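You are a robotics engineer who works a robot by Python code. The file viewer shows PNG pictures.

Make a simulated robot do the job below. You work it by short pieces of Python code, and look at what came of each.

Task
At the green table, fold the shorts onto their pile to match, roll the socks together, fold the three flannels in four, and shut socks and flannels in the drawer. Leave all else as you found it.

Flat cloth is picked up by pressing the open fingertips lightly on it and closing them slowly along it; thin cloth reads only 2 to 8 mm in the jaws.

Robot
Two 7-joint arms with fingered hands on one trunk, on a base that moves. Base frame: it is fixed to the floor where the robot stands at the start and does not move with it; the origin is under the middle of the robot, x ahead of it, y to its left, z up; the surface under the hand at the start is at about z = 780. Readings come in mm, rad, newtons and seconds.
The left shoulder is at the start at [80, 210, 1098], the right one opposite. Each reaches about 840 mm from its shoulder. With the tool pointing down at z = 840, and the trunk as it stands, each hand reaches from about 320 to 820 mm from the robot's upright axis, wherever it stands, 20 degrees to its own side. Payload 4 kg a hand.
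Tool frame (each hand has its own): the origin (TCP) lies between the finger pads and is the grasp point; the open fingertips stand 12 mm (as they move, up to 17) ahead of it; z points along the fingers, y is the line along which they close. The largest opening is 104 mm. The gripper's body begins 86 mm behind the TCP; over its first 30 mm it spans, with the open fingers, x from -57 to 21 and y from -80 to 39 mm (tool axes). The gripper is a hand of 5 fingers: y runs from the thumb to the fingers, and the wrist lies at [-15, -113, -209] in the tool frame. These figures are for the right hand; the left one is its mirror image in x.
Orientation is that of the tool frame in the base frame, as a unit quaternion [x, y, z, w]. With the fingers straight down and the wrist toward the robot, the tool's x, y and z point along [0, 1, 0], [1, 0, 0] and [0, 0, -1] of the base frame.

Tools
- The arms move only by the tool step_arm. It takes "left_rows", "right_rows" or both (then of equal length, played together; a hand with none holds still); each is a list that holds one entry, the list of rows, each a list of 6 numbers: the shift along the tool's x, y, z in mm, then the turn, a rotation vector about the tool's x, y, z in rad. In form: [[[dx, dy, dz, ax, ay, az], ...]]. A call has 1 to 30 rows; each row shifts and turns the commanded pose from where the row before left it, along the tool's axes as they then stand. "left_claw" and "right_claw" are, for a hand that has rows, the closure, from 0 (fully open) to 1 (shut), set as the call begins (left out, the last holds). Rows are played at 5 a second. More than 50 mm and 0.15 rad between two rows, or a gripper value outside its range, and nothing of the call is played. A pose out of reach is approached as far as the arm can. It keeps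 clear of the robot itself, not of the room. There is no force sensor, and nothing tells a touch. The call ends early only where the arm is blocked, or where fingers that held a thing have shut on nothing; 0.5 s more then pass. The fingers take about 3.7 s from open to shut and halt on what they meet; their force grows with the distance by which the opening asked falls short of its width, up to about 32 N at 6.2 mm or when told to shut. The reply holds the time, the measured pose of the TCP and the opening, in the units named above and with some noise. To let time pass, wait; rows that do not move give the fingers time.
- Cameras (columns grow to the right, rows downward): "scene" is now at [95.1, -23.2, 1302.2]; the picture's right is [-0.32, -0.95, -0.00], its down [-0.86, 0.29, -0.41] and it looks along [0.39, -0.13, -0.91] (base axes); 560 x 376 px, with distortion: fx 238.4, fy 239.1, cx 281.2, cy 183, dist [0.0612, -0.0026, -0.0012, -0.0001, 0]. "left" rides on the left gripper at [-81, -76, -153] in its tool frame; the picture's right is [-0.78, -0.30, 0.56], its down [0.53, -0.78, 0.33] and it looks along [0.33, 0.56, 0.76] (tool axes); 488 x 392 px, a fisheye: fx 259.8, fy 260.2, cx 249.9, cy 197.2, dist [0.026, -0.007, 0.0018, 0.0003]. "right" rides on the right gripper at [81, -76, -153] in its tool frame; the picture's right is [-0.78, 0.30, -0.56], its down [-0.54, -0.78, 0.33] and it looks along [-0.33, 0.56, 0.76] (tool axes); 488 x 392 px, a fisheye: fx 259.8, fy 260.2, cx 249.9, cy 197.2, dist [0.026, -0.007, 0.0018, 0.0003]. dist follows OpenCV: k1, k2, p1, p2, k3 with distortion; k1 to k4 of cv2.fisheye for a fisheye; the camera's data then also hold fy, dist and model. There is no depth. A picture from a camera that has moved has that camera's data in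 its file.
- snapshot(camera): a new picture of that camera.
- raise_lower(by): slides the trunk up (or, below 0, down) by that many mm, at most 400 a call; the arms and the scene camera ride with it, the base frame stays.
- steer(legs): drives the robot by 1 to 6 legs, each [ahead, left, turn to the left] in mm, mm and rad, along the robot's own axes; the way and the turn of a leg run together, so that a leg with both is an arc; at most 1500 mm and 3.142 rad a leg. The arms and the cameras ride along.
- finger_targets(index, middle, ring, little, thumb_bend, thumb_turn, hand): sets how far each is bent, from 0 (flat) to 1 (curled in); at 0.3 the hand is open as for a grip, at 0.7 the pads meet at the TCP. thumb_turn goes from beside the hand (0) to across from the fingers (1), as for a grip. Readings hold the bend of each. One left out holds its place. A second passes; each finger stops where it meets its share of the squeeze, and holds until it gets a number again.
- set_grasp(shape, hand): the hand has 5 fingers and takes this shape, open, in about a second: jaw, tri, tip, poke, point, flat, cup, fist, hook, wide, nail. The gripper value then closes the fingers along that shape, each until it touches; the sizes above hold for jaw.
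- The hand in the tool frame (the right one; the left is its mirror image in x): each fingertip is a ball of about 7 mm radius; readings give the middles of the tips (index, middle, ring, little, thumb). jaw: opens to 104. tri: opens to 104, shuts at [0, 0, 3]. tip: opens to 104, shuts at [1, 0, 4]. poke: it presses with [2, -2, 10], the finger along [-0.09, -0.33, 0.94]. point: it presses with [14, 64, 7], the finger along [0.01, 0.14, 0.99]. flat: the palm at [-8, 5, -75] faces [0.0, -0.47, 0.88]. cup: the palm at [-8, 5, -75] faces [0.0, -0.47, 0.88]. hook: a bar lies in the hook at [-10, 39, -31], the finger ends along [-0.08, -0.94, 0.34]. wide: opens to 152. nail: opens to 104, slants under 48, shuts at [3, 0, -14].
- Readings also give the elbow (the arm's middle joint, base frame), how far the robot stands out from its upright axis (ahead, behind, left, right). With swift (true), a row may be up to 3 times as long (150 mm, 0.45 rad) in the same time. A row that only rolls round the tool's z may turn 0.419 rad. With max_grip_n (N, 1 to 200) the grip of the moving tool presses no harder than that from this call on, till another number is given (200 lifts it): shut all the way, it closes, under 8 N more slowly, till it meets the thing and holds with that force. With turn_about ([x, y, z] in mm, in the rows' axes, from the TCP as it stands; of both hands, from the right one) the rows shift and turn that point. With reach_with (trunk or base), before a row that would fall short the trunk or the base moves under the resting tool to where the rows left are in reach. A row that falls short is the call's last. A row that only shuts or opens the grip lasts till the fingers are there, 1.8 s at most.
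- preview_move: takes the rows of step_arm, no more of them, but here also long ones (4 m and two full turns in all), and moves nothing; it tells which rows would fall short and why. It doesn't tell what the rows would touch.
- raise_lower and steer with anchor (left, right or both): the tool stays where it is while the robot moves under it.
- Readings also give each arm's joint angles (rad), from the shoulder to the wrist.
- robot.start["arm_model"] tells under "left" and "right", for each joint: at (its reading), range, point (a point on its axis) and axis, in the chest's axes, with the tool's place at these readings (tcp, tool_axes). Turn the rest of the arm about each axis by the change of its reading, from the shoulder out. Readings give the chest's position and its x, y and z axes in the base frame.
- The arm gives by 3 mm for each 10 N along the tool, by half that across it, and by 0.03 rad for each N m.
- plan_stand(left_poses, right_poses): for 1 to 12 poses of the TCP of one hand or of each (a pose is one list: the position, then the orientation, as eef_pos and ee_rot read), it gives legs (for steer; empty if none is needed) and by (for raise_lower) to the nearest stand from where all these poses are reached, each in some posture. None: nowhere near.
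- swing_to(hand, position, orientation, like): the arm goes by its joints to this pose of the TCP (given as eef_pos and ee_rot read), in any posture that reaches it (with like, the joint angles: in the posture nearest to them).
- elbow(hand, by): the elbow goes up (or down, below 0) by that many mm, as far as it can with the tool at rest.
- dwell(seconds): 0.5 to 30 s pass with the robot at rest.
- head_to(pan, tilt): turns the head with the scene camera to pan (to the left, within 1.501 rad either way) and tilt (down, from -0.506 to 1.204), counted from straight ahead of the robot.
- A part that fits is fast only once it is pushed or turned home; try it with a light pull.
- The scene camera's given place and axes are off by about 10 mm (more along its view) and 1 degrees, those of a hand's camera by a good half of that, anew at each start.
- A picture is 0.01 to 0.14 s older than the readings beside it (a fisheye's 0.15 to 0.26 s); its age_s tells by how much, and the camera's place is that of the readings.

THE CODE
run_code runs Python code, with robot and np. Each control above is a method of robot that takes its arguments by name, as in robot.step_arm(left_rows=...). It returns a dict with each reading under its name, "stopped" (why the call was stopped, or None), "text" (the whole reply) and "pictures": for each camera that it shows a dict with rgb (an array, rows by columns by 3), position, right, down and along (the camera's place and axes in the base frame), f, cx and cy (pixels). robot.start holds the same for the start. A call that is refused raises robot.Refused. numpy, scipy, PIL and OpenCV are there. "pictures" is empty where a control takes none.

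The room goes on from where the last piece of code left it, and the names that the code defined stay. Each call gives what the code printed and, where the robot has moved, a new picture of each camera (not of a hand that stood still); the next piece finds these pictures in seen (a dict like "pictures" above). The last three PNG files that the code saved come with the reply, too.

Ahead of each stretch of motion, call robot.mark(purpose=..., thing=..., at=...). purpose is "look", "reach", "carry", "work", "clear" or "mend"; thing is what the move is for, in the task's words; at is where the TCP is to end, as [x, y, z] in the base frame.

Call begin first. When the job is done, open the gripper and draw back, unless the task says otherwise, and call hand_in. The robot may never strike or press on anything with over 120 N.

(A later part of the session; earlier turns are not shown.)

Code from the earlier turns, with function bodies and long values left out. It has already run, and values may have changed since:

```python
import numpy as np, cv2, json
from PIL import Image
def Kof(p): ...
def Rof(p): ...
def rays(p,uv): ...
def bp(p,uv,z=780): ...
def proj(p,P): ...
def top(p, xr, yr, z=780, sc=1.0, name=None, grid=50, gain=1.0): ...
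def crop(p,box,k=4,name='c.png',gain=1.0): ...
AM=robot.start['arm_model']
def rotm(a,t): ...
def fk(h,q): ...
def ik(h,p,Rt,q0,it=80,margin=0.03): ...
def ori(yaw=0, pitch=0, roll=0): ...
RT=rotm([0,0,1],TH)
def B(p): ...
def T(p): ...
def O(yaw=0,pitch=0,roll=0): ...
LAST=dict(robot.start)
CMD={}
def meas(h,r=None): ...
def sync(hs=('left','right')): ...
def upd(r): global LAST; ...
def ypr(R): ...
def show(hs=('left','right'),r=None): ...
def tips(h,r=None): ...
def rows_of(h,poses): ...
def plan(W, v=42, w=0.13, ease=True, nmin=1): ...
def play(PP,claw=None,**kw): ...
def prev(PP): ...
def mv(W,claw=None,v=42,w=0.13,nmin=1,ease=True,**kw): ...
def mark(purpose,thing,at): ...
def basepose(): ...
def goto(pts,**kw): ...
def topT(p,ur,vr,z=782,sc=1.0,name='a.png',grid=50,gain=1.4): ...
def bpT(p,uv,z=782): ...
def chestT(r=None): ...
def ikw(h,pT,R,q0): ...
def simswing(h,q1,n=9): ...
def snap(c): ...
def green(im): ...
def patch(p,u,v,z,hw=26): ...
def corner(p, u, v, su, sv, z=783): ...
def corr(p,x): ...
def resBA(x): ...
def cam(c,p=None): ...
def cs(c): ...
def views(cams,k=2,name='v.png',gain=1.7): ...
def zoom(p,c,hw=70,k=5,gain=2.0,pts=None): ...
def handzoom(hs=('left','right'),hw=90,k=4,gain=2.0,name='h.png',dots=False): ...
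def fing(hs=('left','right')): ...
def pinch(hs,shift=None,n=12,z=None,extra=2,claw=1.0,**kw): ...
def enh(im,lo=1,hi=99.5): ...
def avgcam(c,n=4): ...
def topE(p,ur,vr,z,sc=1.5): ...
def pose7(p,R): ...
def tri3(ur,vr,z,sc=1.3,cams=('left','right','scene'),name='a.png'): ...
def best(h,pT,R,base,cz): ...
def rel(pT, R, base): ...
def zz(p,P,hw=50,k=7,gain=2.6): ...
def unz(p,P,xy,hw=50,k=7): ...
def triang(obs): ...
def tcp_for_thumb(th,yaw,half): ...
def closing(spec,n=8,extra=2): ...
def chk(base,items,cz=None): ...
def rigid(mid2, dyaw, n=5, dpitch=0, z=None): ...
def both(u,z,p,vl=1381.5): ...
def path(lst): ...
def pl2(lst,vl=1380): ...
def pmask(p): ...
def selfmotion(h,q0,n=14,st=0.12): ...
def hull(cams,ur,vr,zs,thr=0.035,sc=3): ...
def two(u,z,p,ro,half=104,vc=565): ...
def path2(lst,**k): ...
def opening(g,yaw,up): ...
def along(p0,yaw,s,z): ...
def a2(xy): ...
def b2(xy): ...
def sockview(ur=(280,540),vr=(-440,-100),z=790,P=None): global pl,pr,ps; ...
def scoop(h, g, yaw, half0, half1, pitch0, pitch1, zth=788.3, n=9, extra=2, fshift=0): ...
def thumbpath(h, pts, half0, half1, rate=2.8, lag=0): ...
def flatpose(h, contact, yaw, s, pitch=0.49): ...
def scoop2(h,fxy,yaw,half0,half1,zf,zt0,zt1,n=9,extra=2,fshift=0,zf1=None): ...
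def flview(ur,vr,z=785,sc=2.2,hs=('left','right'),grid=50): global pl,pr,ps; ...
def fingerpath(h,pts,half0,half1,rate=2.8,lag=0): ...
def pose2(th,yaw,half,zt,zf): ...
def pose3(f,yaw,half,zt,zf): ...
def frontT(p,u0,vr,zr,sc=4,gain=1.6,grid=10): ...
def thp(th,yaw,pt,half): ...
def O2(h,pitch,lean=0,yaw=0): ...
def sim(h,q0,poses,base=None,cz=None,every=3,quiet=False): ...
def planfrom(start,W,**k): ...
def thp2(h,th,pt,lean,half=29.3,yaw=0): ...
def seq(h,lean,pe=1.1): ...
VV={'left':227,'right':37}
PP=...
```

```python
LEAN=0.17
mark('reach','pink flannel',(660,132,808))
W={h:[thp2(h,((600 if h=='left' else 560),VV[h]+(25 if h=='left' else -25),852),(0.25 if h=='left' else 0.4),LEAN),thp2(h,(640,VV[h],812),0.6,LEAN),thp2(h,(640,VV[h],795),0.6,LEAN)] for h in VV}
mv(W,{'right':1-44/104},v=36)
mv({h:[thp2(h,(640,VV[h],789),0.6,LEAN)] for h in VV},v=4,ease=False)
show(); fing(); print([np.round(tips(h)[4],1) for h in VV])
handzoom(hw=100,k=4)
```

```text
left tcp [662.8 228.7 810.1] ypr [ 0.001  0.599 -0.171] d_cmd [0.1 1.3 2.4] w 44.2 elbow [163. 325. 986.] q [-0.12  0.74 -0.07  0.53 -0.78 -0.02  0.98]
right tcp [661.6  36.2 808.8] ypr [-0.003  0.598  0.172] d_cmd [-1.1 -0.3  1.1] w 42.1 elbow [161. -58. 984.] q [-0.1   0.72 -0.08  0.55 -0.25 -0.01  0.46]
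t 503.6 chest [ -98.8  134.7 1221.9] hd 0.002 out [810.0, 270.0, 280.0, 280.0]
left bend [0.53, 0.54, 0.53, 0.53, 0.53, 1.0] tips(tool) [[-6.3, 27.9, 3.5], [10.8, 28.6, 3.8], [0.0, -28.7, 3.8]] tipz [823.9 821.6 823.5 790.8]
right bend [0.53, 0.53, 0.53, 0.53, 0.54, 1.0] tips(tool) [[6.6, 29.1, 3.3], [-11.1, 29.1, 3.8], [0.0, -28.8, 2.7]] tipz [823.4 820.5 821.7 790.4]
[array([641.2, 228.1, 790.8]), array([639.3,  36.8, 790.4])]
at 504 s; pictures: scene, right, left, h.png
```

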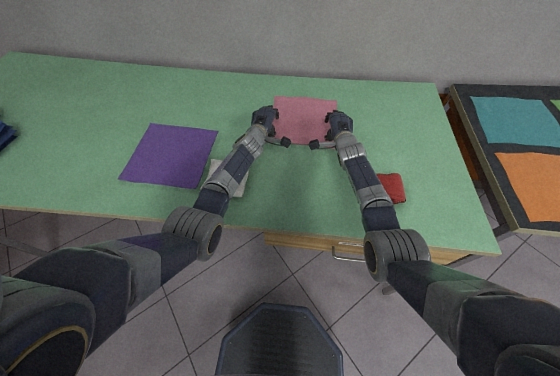

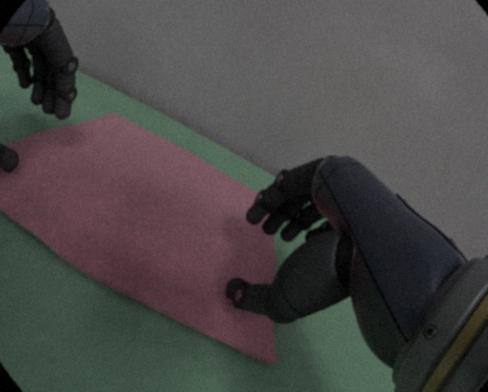

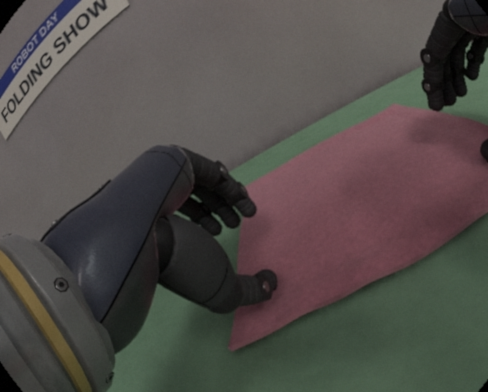

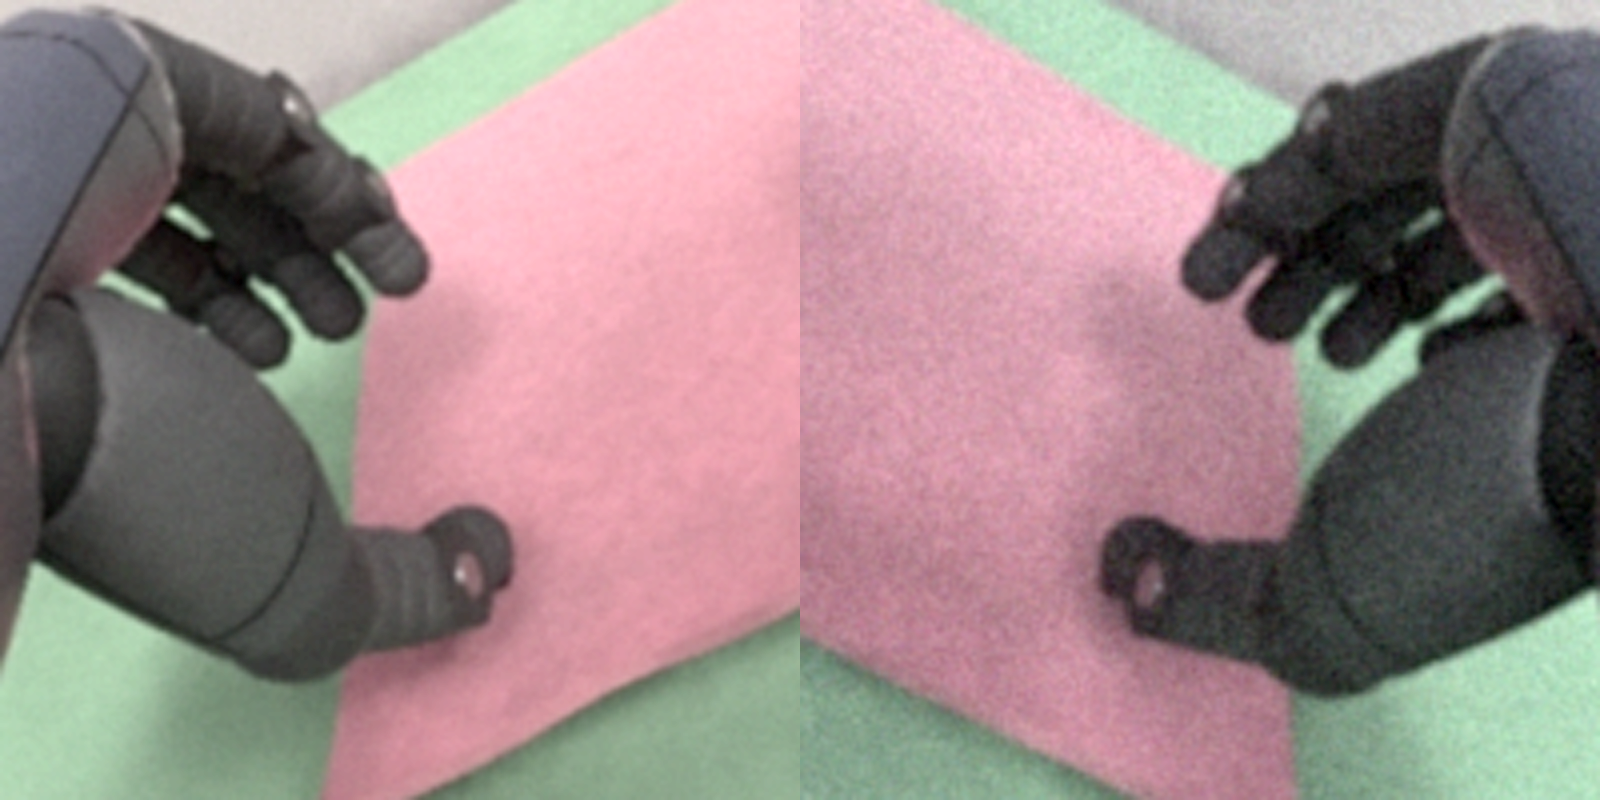

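```python
mark('work','pink flannel',(310,132,808))
mv({h:[thp2(h,(296,VV[h],789),0.6,LEAN)] for h in VV},v=24)
show(); print([np.round(tips(h)[4],1) for h in VV])
flview((200,560),(-40,310),z=783,sc=1.7)
```

```text
left tcp [318.  229.8 811.1] ypr [ 0.     0.598 -0.17 ] d_cmd [-0.8  2.4  3.4] w 43.9 elbow [-184.  318.  970.] q [ 0.2  -0.51 -0.35  1.81 -0.18 -0.07  0.16]
right tcp [317.2  35.6 809.4] ypr [-0.003  0.6    0.171] d_cmd [-1.5 -0.9  1.7] w 44.5 elbow [-183.  -64.  969.] q [ 0.11 -0.5  -0.28  1.8  -0.62 -0.07  0.64]
t 507.2 chest [-102.   134.6 1222.2] hd 0.002 out [460.0, 270.0, 290.0, 280.0]
[array([295.6, 229.4, 790.9]), array([293.6,  36.4, 789.7])]
at 507 s; pictures: scene, right, left, a.png
```

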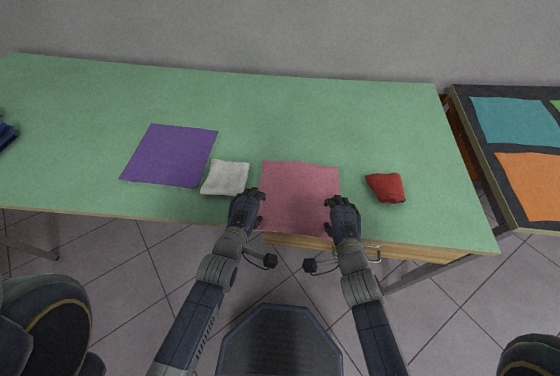

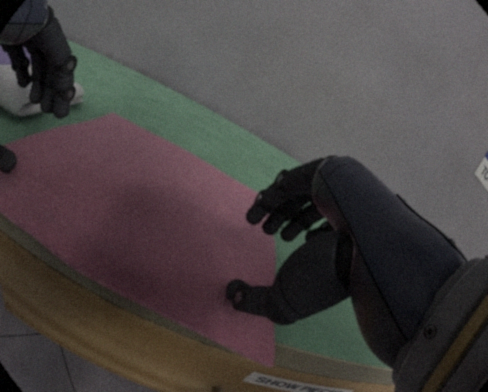

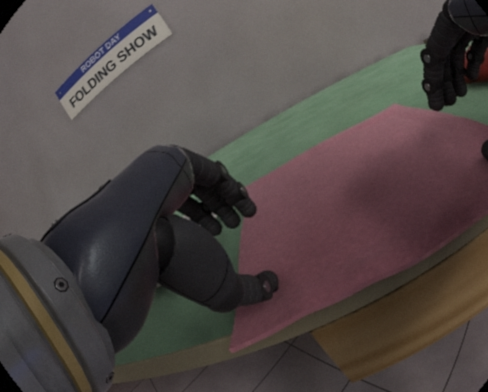

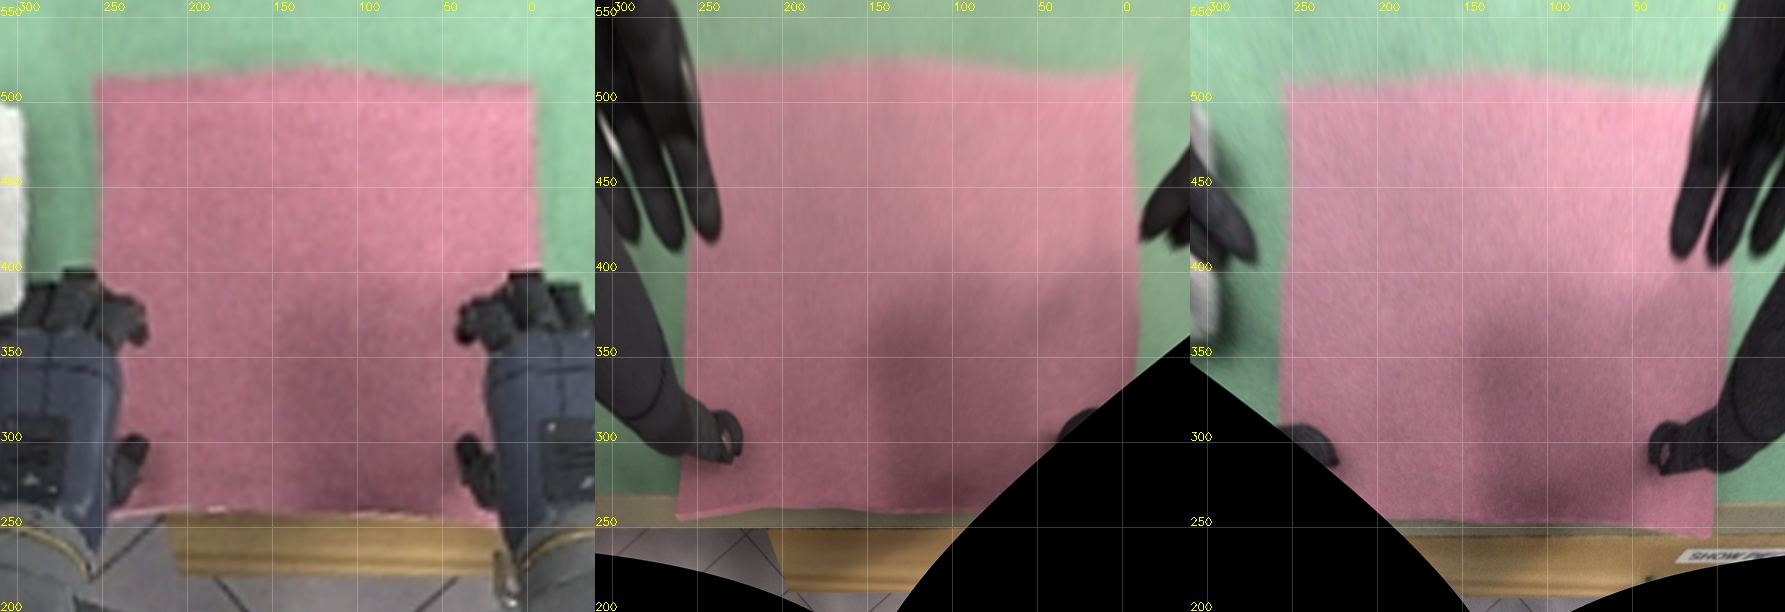

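```python
UU={'left':282,'right':288}
mv({h:[thp2(h,(UU[h],VV[h],789),0.6,LEAN)] for h in VV},v=7,ease=False)
mark('reach','pink flannel',(260,132,788))
W={h:[thp2(h,(UU[h]-2,VV[h],802),0.64,LEAN),thp2(h,(240,VV[h],803),0.8,LEAN),thp2(h,(216,VV[h],778),1.0,LEAN),thp2(h,(224,VV[h],746),1.12,LEAN)] for h in VV}
PP=plan(W,v=20,w=0.1)
if prev(PP):
    play(PP); show(); print([np.round(tips(h)[4],1) for h in VV])
    pl=avgcam('left'); pr=avgcam('right'); ps=avgcam('scene')
    a=np.vstack([frontT(pl,246,(130,290),(730,820),4.5,2.0),frontT(pr,246,(-30,130),(730,820),4.5,2.4)]); b=topT(ps,(200,524),(-30,290),z=783,sc=2.5,name=None)
    Image.fromarray(np.hstack([a,b])).save('a.png')
```

```text
every row is in reach
left tcp [234.6 228.1 773.9] ypr [ 0.013  1.118 -0.178] d_cmd [0.2 0.6 0.4] w 43.9 elbow [-200.  310.  982.] q [ 0.22 -0.58 -0.27  1.23 -0.17  1.09  0.04]
right tcp [233.4  36.1 773.3] ypr [1.00e-03 1.12e+00 1.73e-01] d_cmd [-1.1 -0.5 -0.2] w 43.4 elbow [-196.   -8.  987.] q [ 0.4  -0.61 -0.24  1.23 -0.39  1.13  0.18]
t 511.6 chest [-102.1  134.7 1222.5] hd 0.002 out [360.0, 270.0, 290.0, 300.0]
[array([224.2, 227.9, 744.8]), array([223.3,  36.6, 745.1])]
at 512 s; pictures: scene, right, left, a.png
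```

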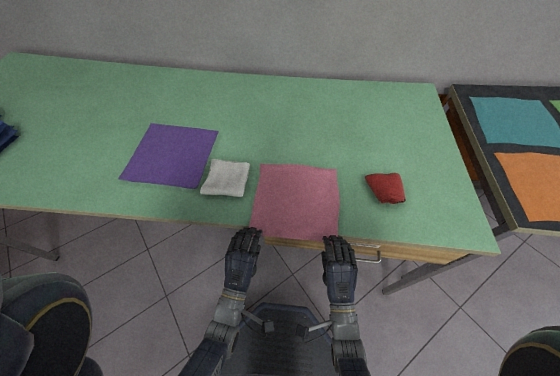

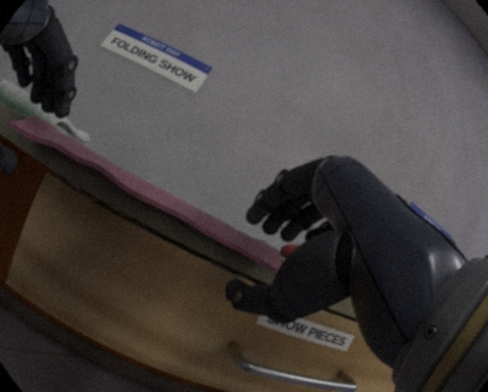

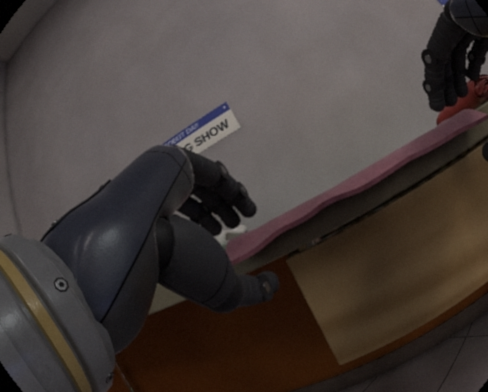

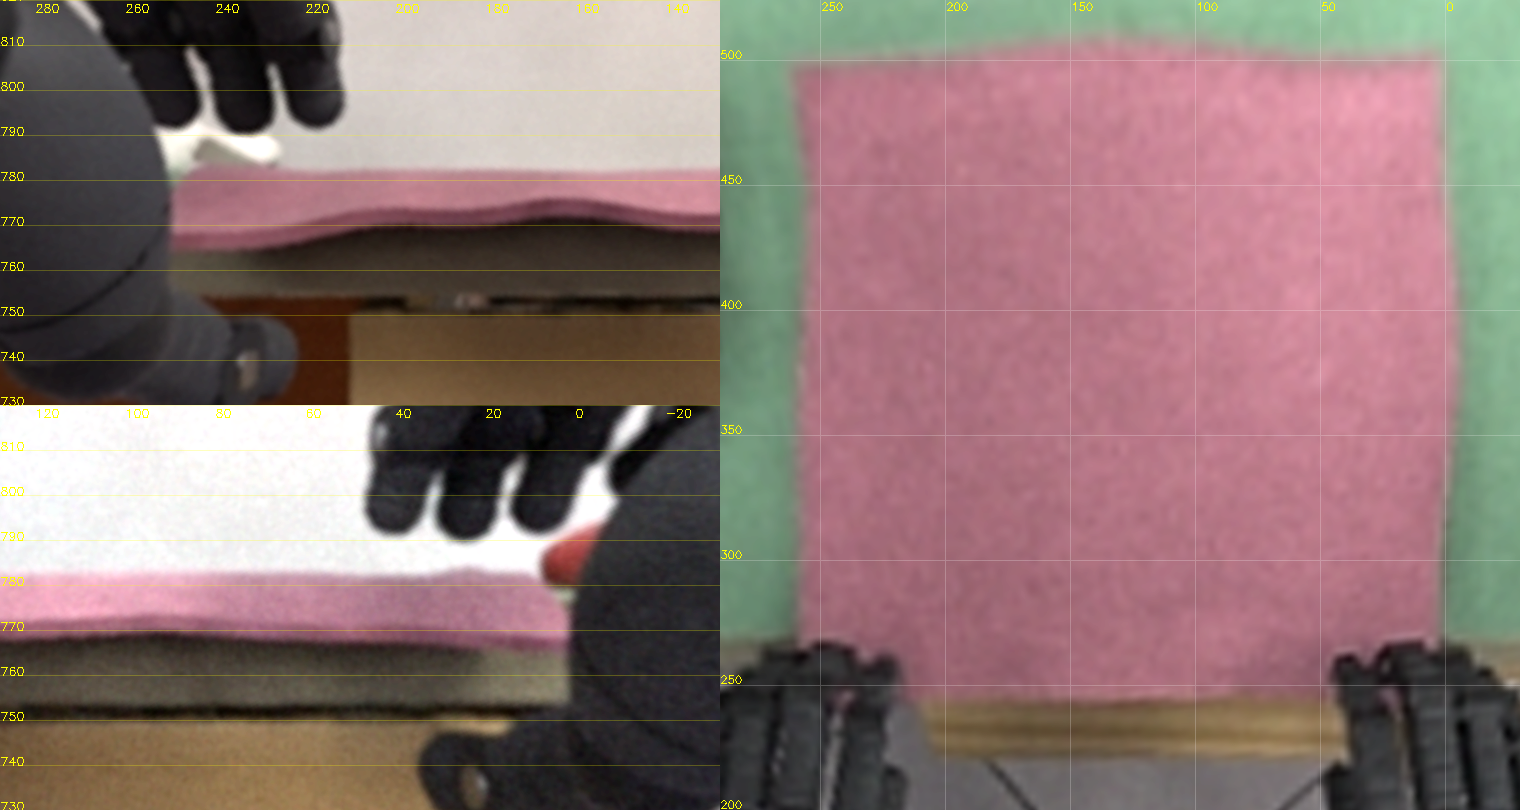

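```python
X,e=triang([(pl,np.array([286,259.])),(pr,np.array([50,173.]))]); print(X,e, triang([(pl,np.array([339,365.])),(pr,np.array([6,285.]))]))
def edgegrip(hs,V,lean,pt=1.12,z0=750,z1=778,half=29.3,u0=256,u1=258.5,endhalf=7.5):
    mv({h:[thp2(h,(u0,V[h],z0),pt,lean,half)] for h in hs},v=12)
    n=(half-endhalf)/2.8; PP={h:[] for h in hs}
    for i in range(int(np.ceil(n))+2):
        s=min(1,(i+1)/n); hf=half+(endhalf-half)*s
        for h in hs:
            p,R=thp2(h,(u0+(u1-u0)*s,V[h],z0+(z1-z0)*s),pt,lean,hf); PP[h].append((B(p),R))
    play(PP,{h:1 for h in hs}); show(hs); fing(hs)
if X[0]>265:
    edgegrip(('left','right'),VV,LEAN)
    handzoom(hw=90,k=4,gain=2.3)
    flview((200,540),(-30,290),z=783,sc=2.2,hs=())
```

```text
[267.7 215.7 747.3] [0.6, 0.6] (array([264.9, 216.3, 632.9]), [2.9, 2.8])
left tcp [258.6 227.7 788. ] ypr [ 0.008  1.122 -0.171] d_cmd [-0.8  0.2  2.1] w 0.0 elbow [-193.  311.  977.] q [ 0.23 -0.55 -0.29  1.28 -0.17  1.01  0.04]
right tcp [258.4  36.3 787.5] ypr [1.000e-03 1.123e+00 1.700e-01] d_cmd [-1.1 -0.3  1.6] w 0.0 elbow [-190.  -10.  982.] q [ 0.4  -0.58 -0.28  1.29 -0.39  1.04  0.18]
t 515.4 chest [-103.   134.8 1222.6] hd 0.002 out [380.0, 270.0, 290.0, 300.0]
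left bend [0.69, 0.7, 0.71, 0.72, 0.7, 1.0] tips(tool) [[-7.3, 5.5, 5.4], [11.6, 4.5, 4.9], [-1.2, -9.1, 3.9]] tipz [791.2 789.1 787.  778.2]
right bend [0.67, 0.7, 0.71, 0.72, 0.7, 1.0] tips(tool) [[7.1, 4.9, 5.1], [-13.0, 5.7, 4.8], [0.4, -9.0, 3.4]] tipz [790.3 789.6 785.9 778. ]
at 516 s; pictures: scene, right, left, h.png, a.png
```

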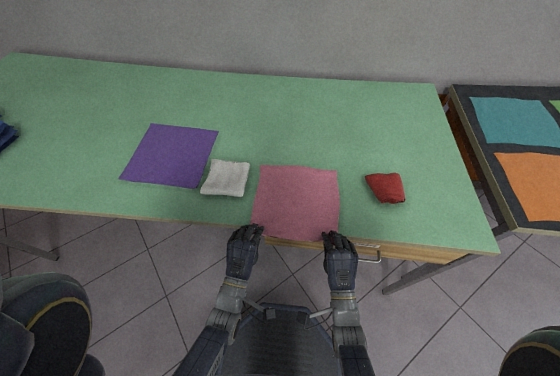

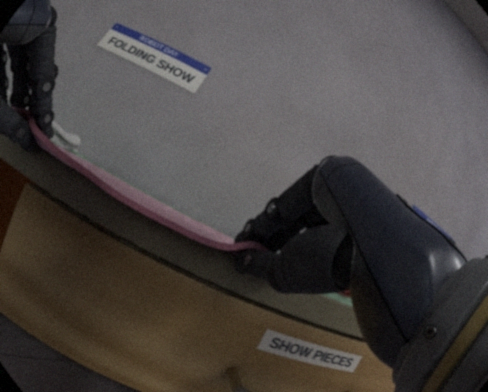

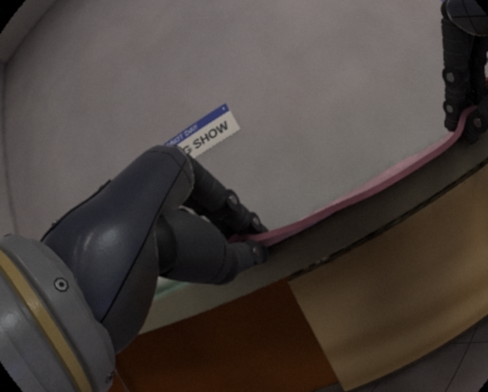

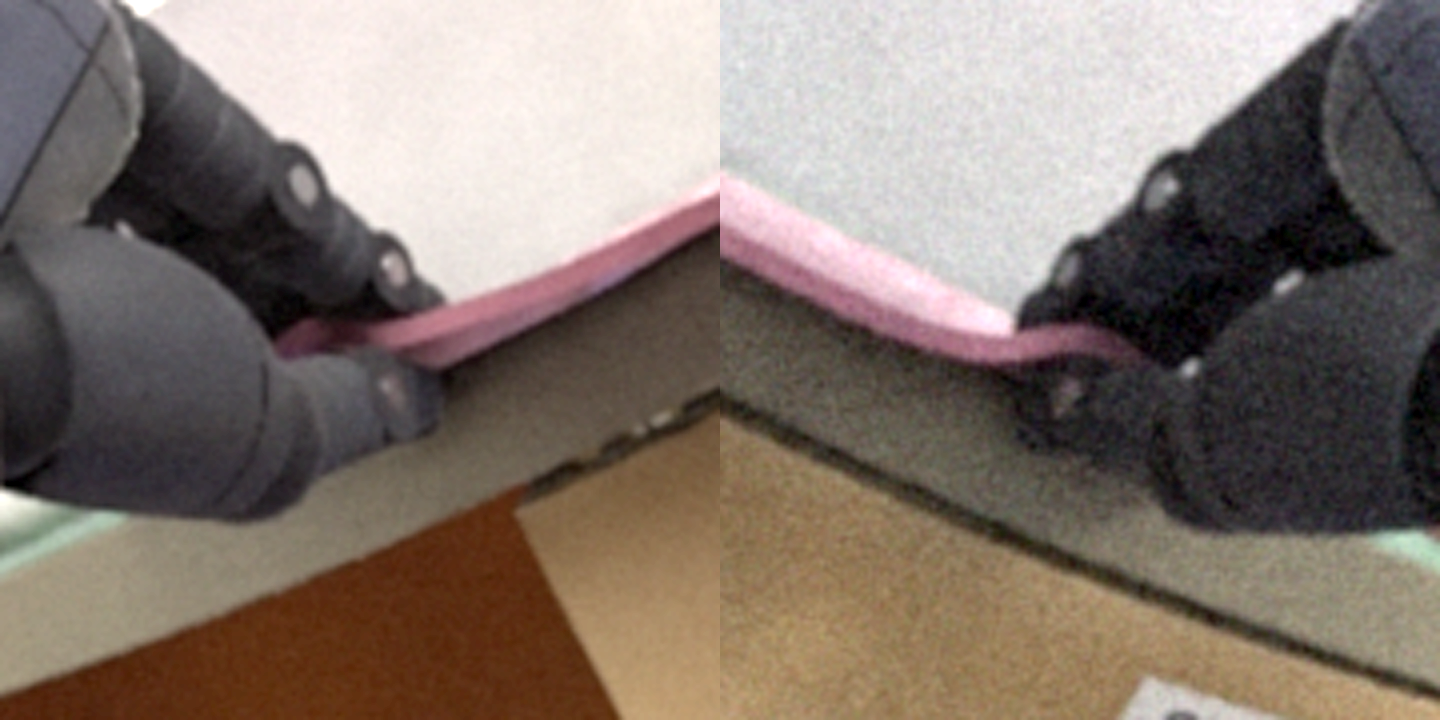

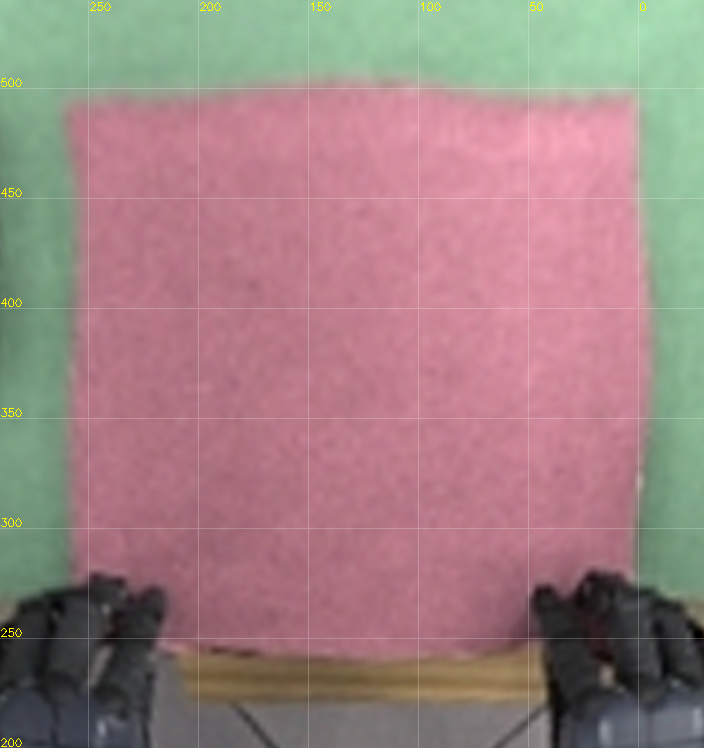

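```python
ARC=[((270,830),0.85),((308,880),0.38),((363,898),-0.08),((414,878),-0.42),((446,846),-0.56)]
W={h:[((u,VV[h],z),O2(h,p,LEAN)) for (u,z),p in ARC] for h in VV}
PP=plan(W,v=26,w=0.11); print(len(PP['left']))
if prev(PP):
    mark('work','pink flannel',(468,132,806))
    play(PP); show(); fing()
    flview((300,560),(-30,290),z=783,sc=1.9)
    handzoom(hw=110,k=3.5)
```

```text
18
every row is in reach
left tcp [445.4 228.4 846.6] ypr [ 0.003 -0.559 -0.163] d_cmd [-0.6  1.4  0.6] w 0.0 elbow [ 182.  379. 1004.] q [ 0.12  0.82 -0.52  1.03  0.47 -1.63  0.44]
right tcp [445.2  36.6 846.4] ypr [-0.004 -0.563  0.169] d_cmd [-0.8 -0.4  0.4] w 0.0 elbow [171. -65. 992.] q [-0.06  0.76 -0.12  1.04  0.2  -1.69  0.29]
t 520.7 chest [ -98.4  134.8 1222.4] hd 0.002 out [630.0, 270.0, 310.0, 280.0]
left bend [0.69, 0.71, 0.72, 0.72, 0.7, 1.0] tips(tool) [[-7.8, 3.2, 3.1], [10.5, 3.1, 5.2], [-0.3, -5.9, 3.0]] tipz [843.4 839.2 843.3 847.3]
right bend [0.68, 0.71, 0.72, 0.72, 0.7, 1.0] tips(tool) [[7.1, 4.9, 5.1], [-13.4, 0.4, 3.0], [-0.2, -9.3, 5.2]] tipz [840.5 841.8 842.1 847. ]
at 521 s; pictures: scene, right, left, a.png, h.png
```

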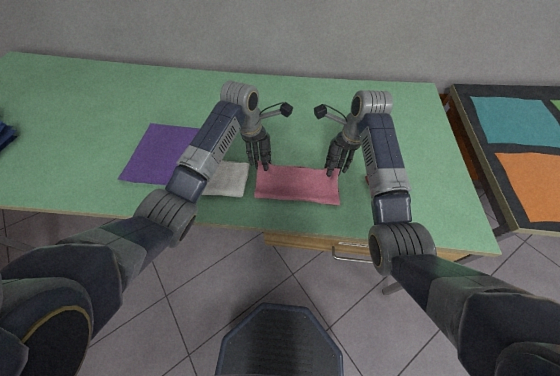

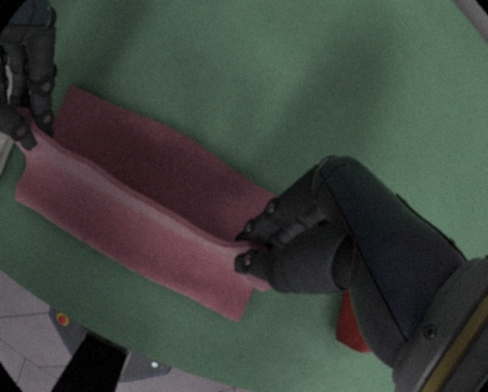

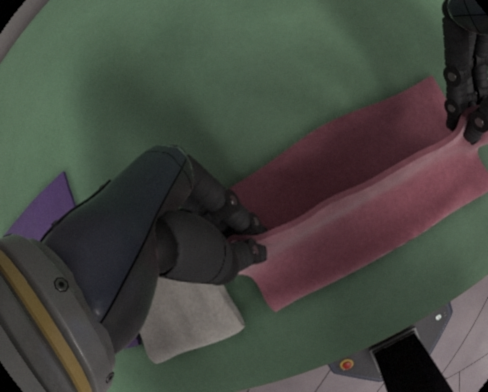

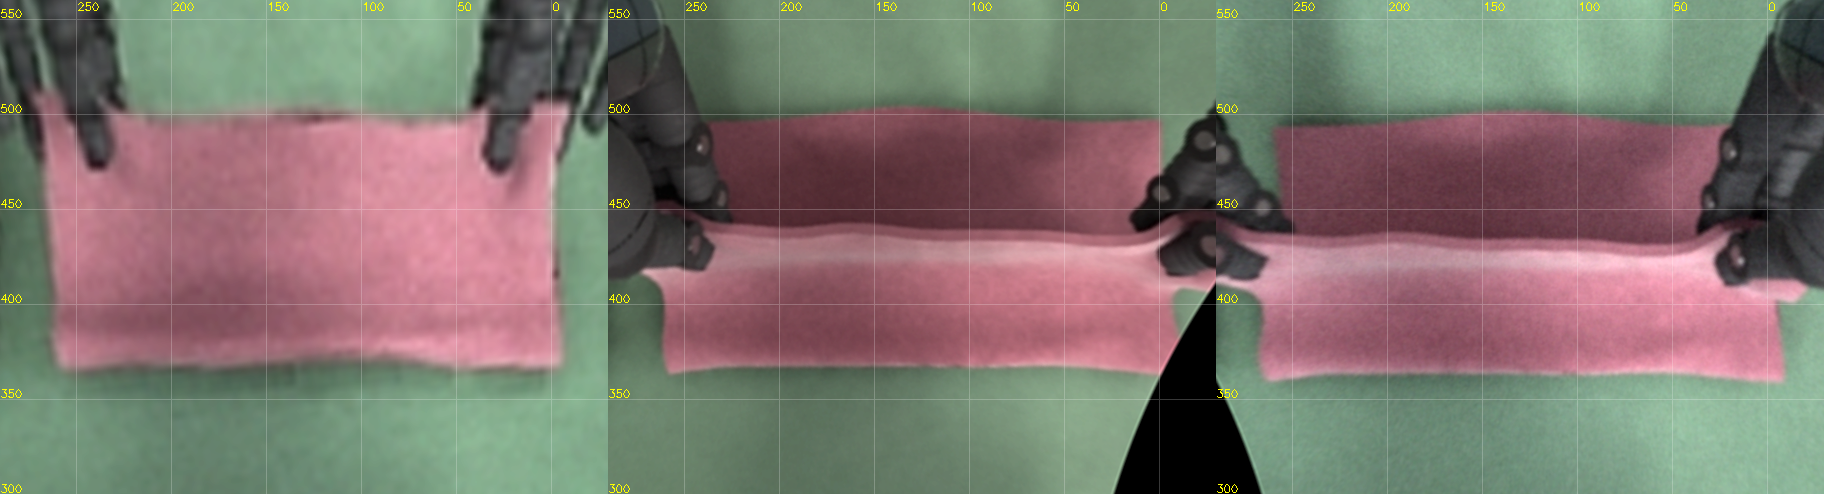

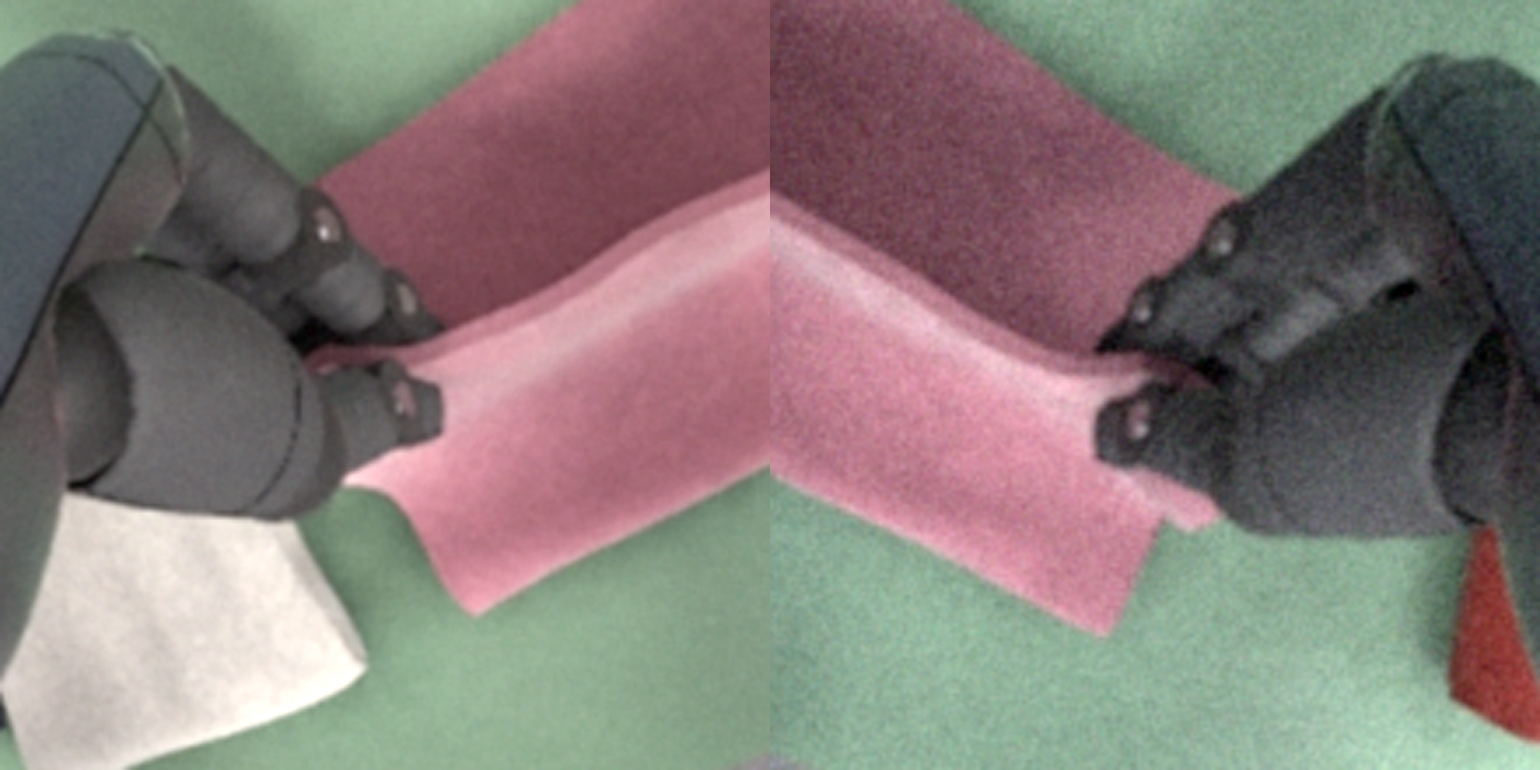

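```python
def release(h,f0,p0,lean,half0=6,half1=29.3):
    du=[0,0,2,6,12,19,27,35,42,48,52,54]; dz=[0,0,0,0,0,0,0,1,4,10,20,32]; out=[]
    for i,(a,b) in enumerate(zip(du,dz)):
        hf=min(half1,half0+2.8*max(0,i+0.5)); R=O2(h,p0+0.02*max(0,i-3),lean)
        out.append((B((f0[0]+a,f0[1],f0[2]+b))-R@np.array([0,hf,4.0]),R))
    return out
PL=-0.7
W={h:[((465,VV[h],820),O2(h,-0.66,LEAN)),((476,VV[h]-0.5,803),O2(h,PL,LEAN))] for h in VV}
PP=plan(W,v=14)
F0={h:T(PP[h][-1][0]+PP[h][-1][1]@np.array([0,6,4.])) for h in VV}
PR={h:release(h,F0[h],PL,LEAN) for h in VV}
if prev({h:PP[h]+PR[h] for h in VV}):
    play(PP); show(); fing()
    flview((300,560),(-30,290),z=783,sc=1.9)
    handzoom(hw=110,k=3.5)
```

```text
every row is in reach
left tcp [475.9 227.1 803.6] ypr [-0.005 -0.7   -0.177] d_cmd [-0.1  0.6  0.6] w 0.0 elbow [ 225.  350. 1053.] q [-0.02  1.03 -0.47  0.46  0.55 -1.46  0.3 ]
right tcp [475.5  35.8 803.7] ypr [ 0.008 -0.697  0.178] d_cmd [-0.5 -0.7  0.7] w 0.0 elbow [ 218.  -57. 1042.] q [-0.08  0.99 -0.1   0.49  0.23 -1.5   0.22]
t 522.6 chest [ -97.9  134.6 1222.4] hd 0.002 out [670.0, 270.0, 280.0, 280.0]
left bend [0.69, 0.71, 0.72, 0.72, 0.7, 1.0] tips(tool) [[-7.8, 3.2, 3.1], [10.5, 3.1, 5.2], [-0.3, -5.9, 3.0]] tipz [800.3 796.3 800.4 805.2]
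right bend [0.68, 0.71, 0.72, 0.72, 0.7, 1.0] tips(tool) [[6.6, 4.0, 4.8], [-13.4, 0.4, 3.0], [-0.2, -9.3, 5.2]] tipz [798.4 799.4 799.6 805.7]
at 523 s; pictures: scene, right, left, a.png, h.png
```

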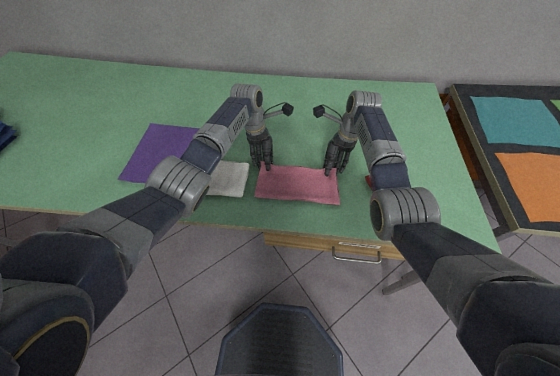

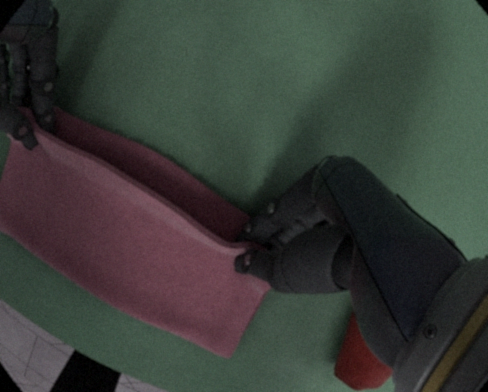

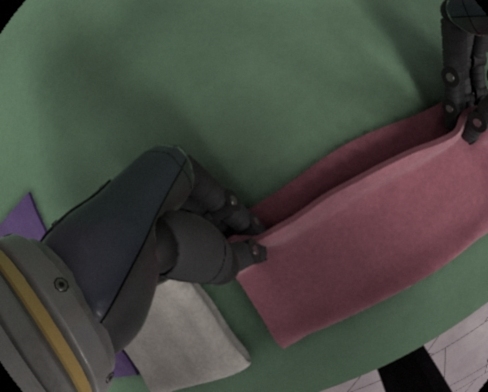

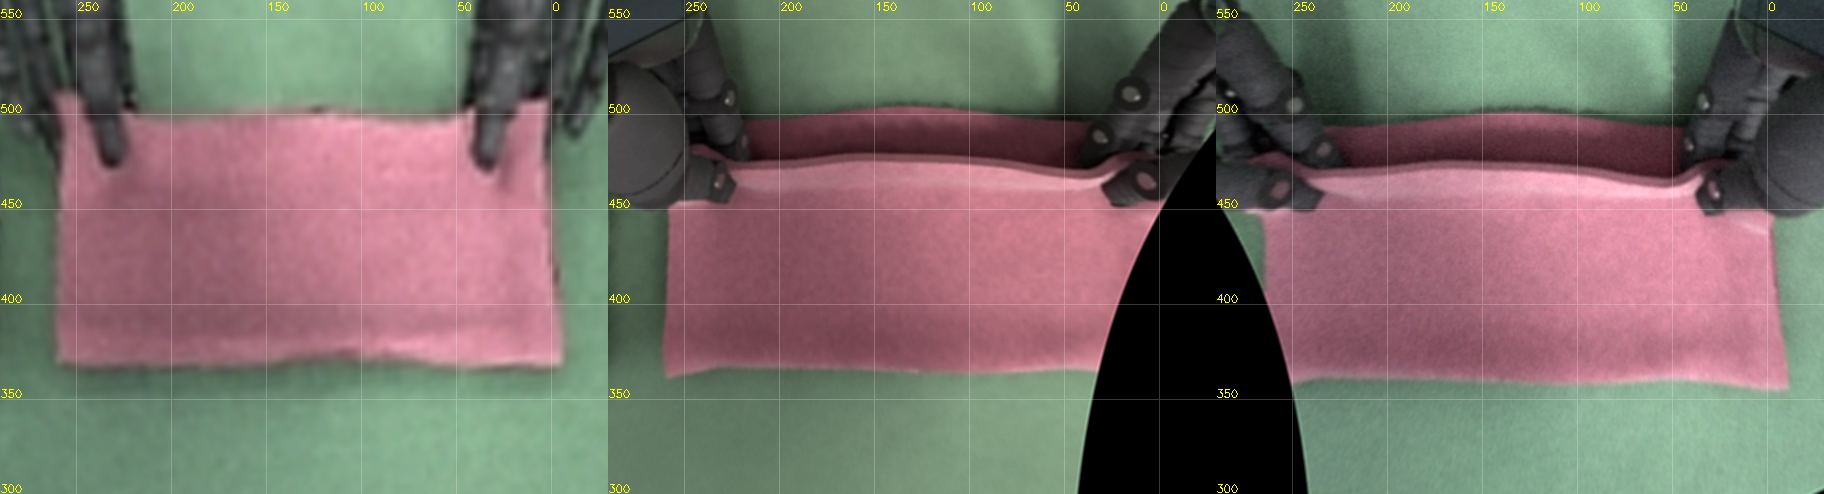

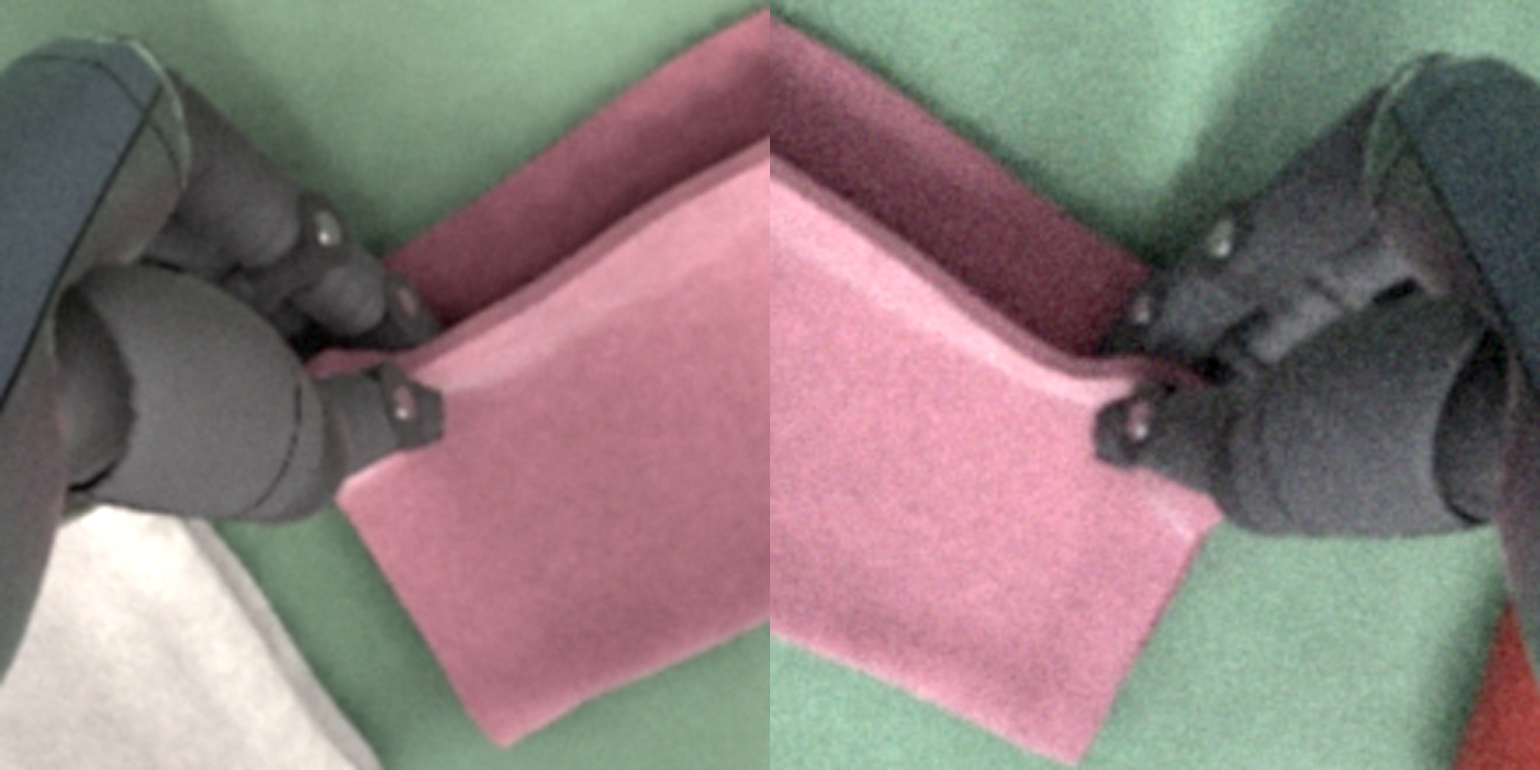

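```python
mark('clear','pink flannel',(505,132,850))
play(PR,{h:1-44/104 for h in VV}); show()
flview((300,560),(-30,290),z=785,sc=1.9)
```

```text
left tcp [508.  228.3 847.7] ypr [ 0.006 -0.544 -0.165] d_cmd [-1.   1.8  1.1] w 43.9 elbow [ 225.  359. 1053.] q [ 0.02  1.03 -0.47  0.64  0.5  -1.47  0.35]
right tcp [508.2  36.  847.2] ypr [-0.002 -0.542  0.17 ] d_cmd [-0.8 -0.5  0.6] w 45.5 elbow [ 218.  -59. 1042.] q [-0.08  0.99 -0.11  0.65  0.21 -1.51  0.24]
t 525.4 chest [ -98.2  134.7 1222.4] hd 0.002 out [690.0, 270.0, 290.0, 280.0]
at 525 s; pictures: scene, right, left, a.png
```

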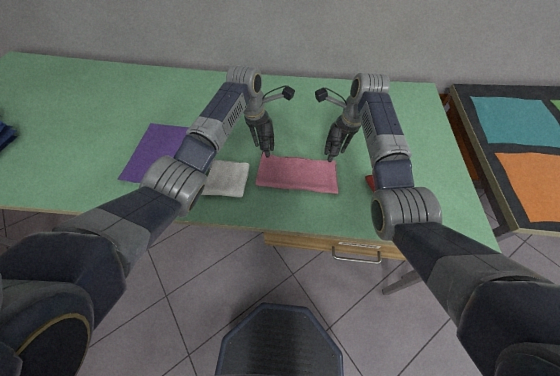

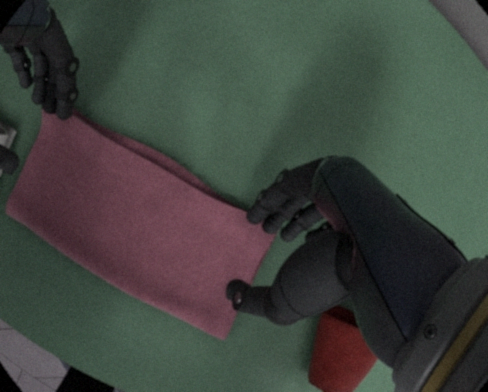

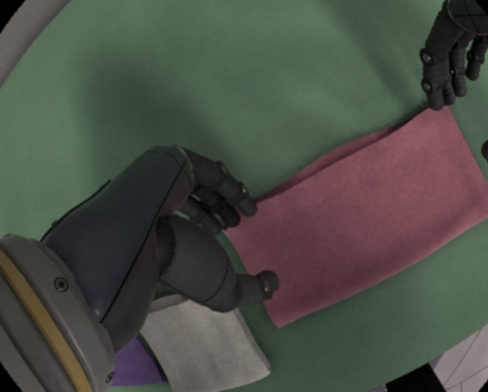

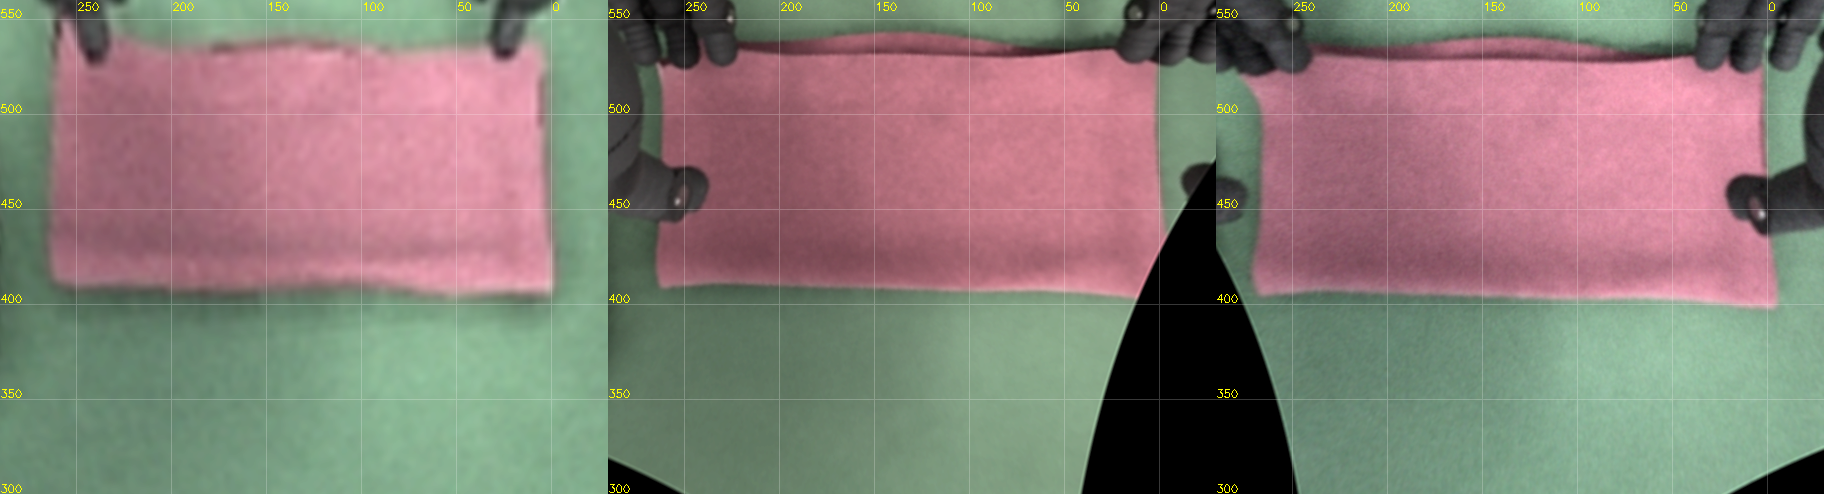

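```python
fing(); print(np.round(tips('left'),1))
P=(530,245,815)
Image.fromarray(np.hstack([zz(pl,P,55,6,2.0),zz(pr,P,45,7.333,2.4)[:660,:660],zz(ps,P,22,15,1.7)])).save('h.png')
```

```text
left bend [0.53, 0.53, 0.53, 0.53, 0.54, 1.0] tips(tool) [[-6.5, 28.9, 4.4], [11.1, 30.5, 4.5], [0.0, -29.7, 2.2]] tipz [829.9 826.6 827.9 861.2]
right bend [0.53, 0.53, 0.53, 0.53, 0.52, 1.0] tips(tool) [[6.2, 28.2, 3.4], [-11.0, 30.0, 3.8], [-0.6, -29.8, 3.4]] tipz [830.7 826.9 828.1 859.6]
[[531.1 221.3 829.9]
 [530.8 238.6 826.6]
 [531.9 255.9 827.9]
 [537.5 272.1 835.2]
 [481.5 227.8 861.2]]
at 525 s; pictures: h.png
```

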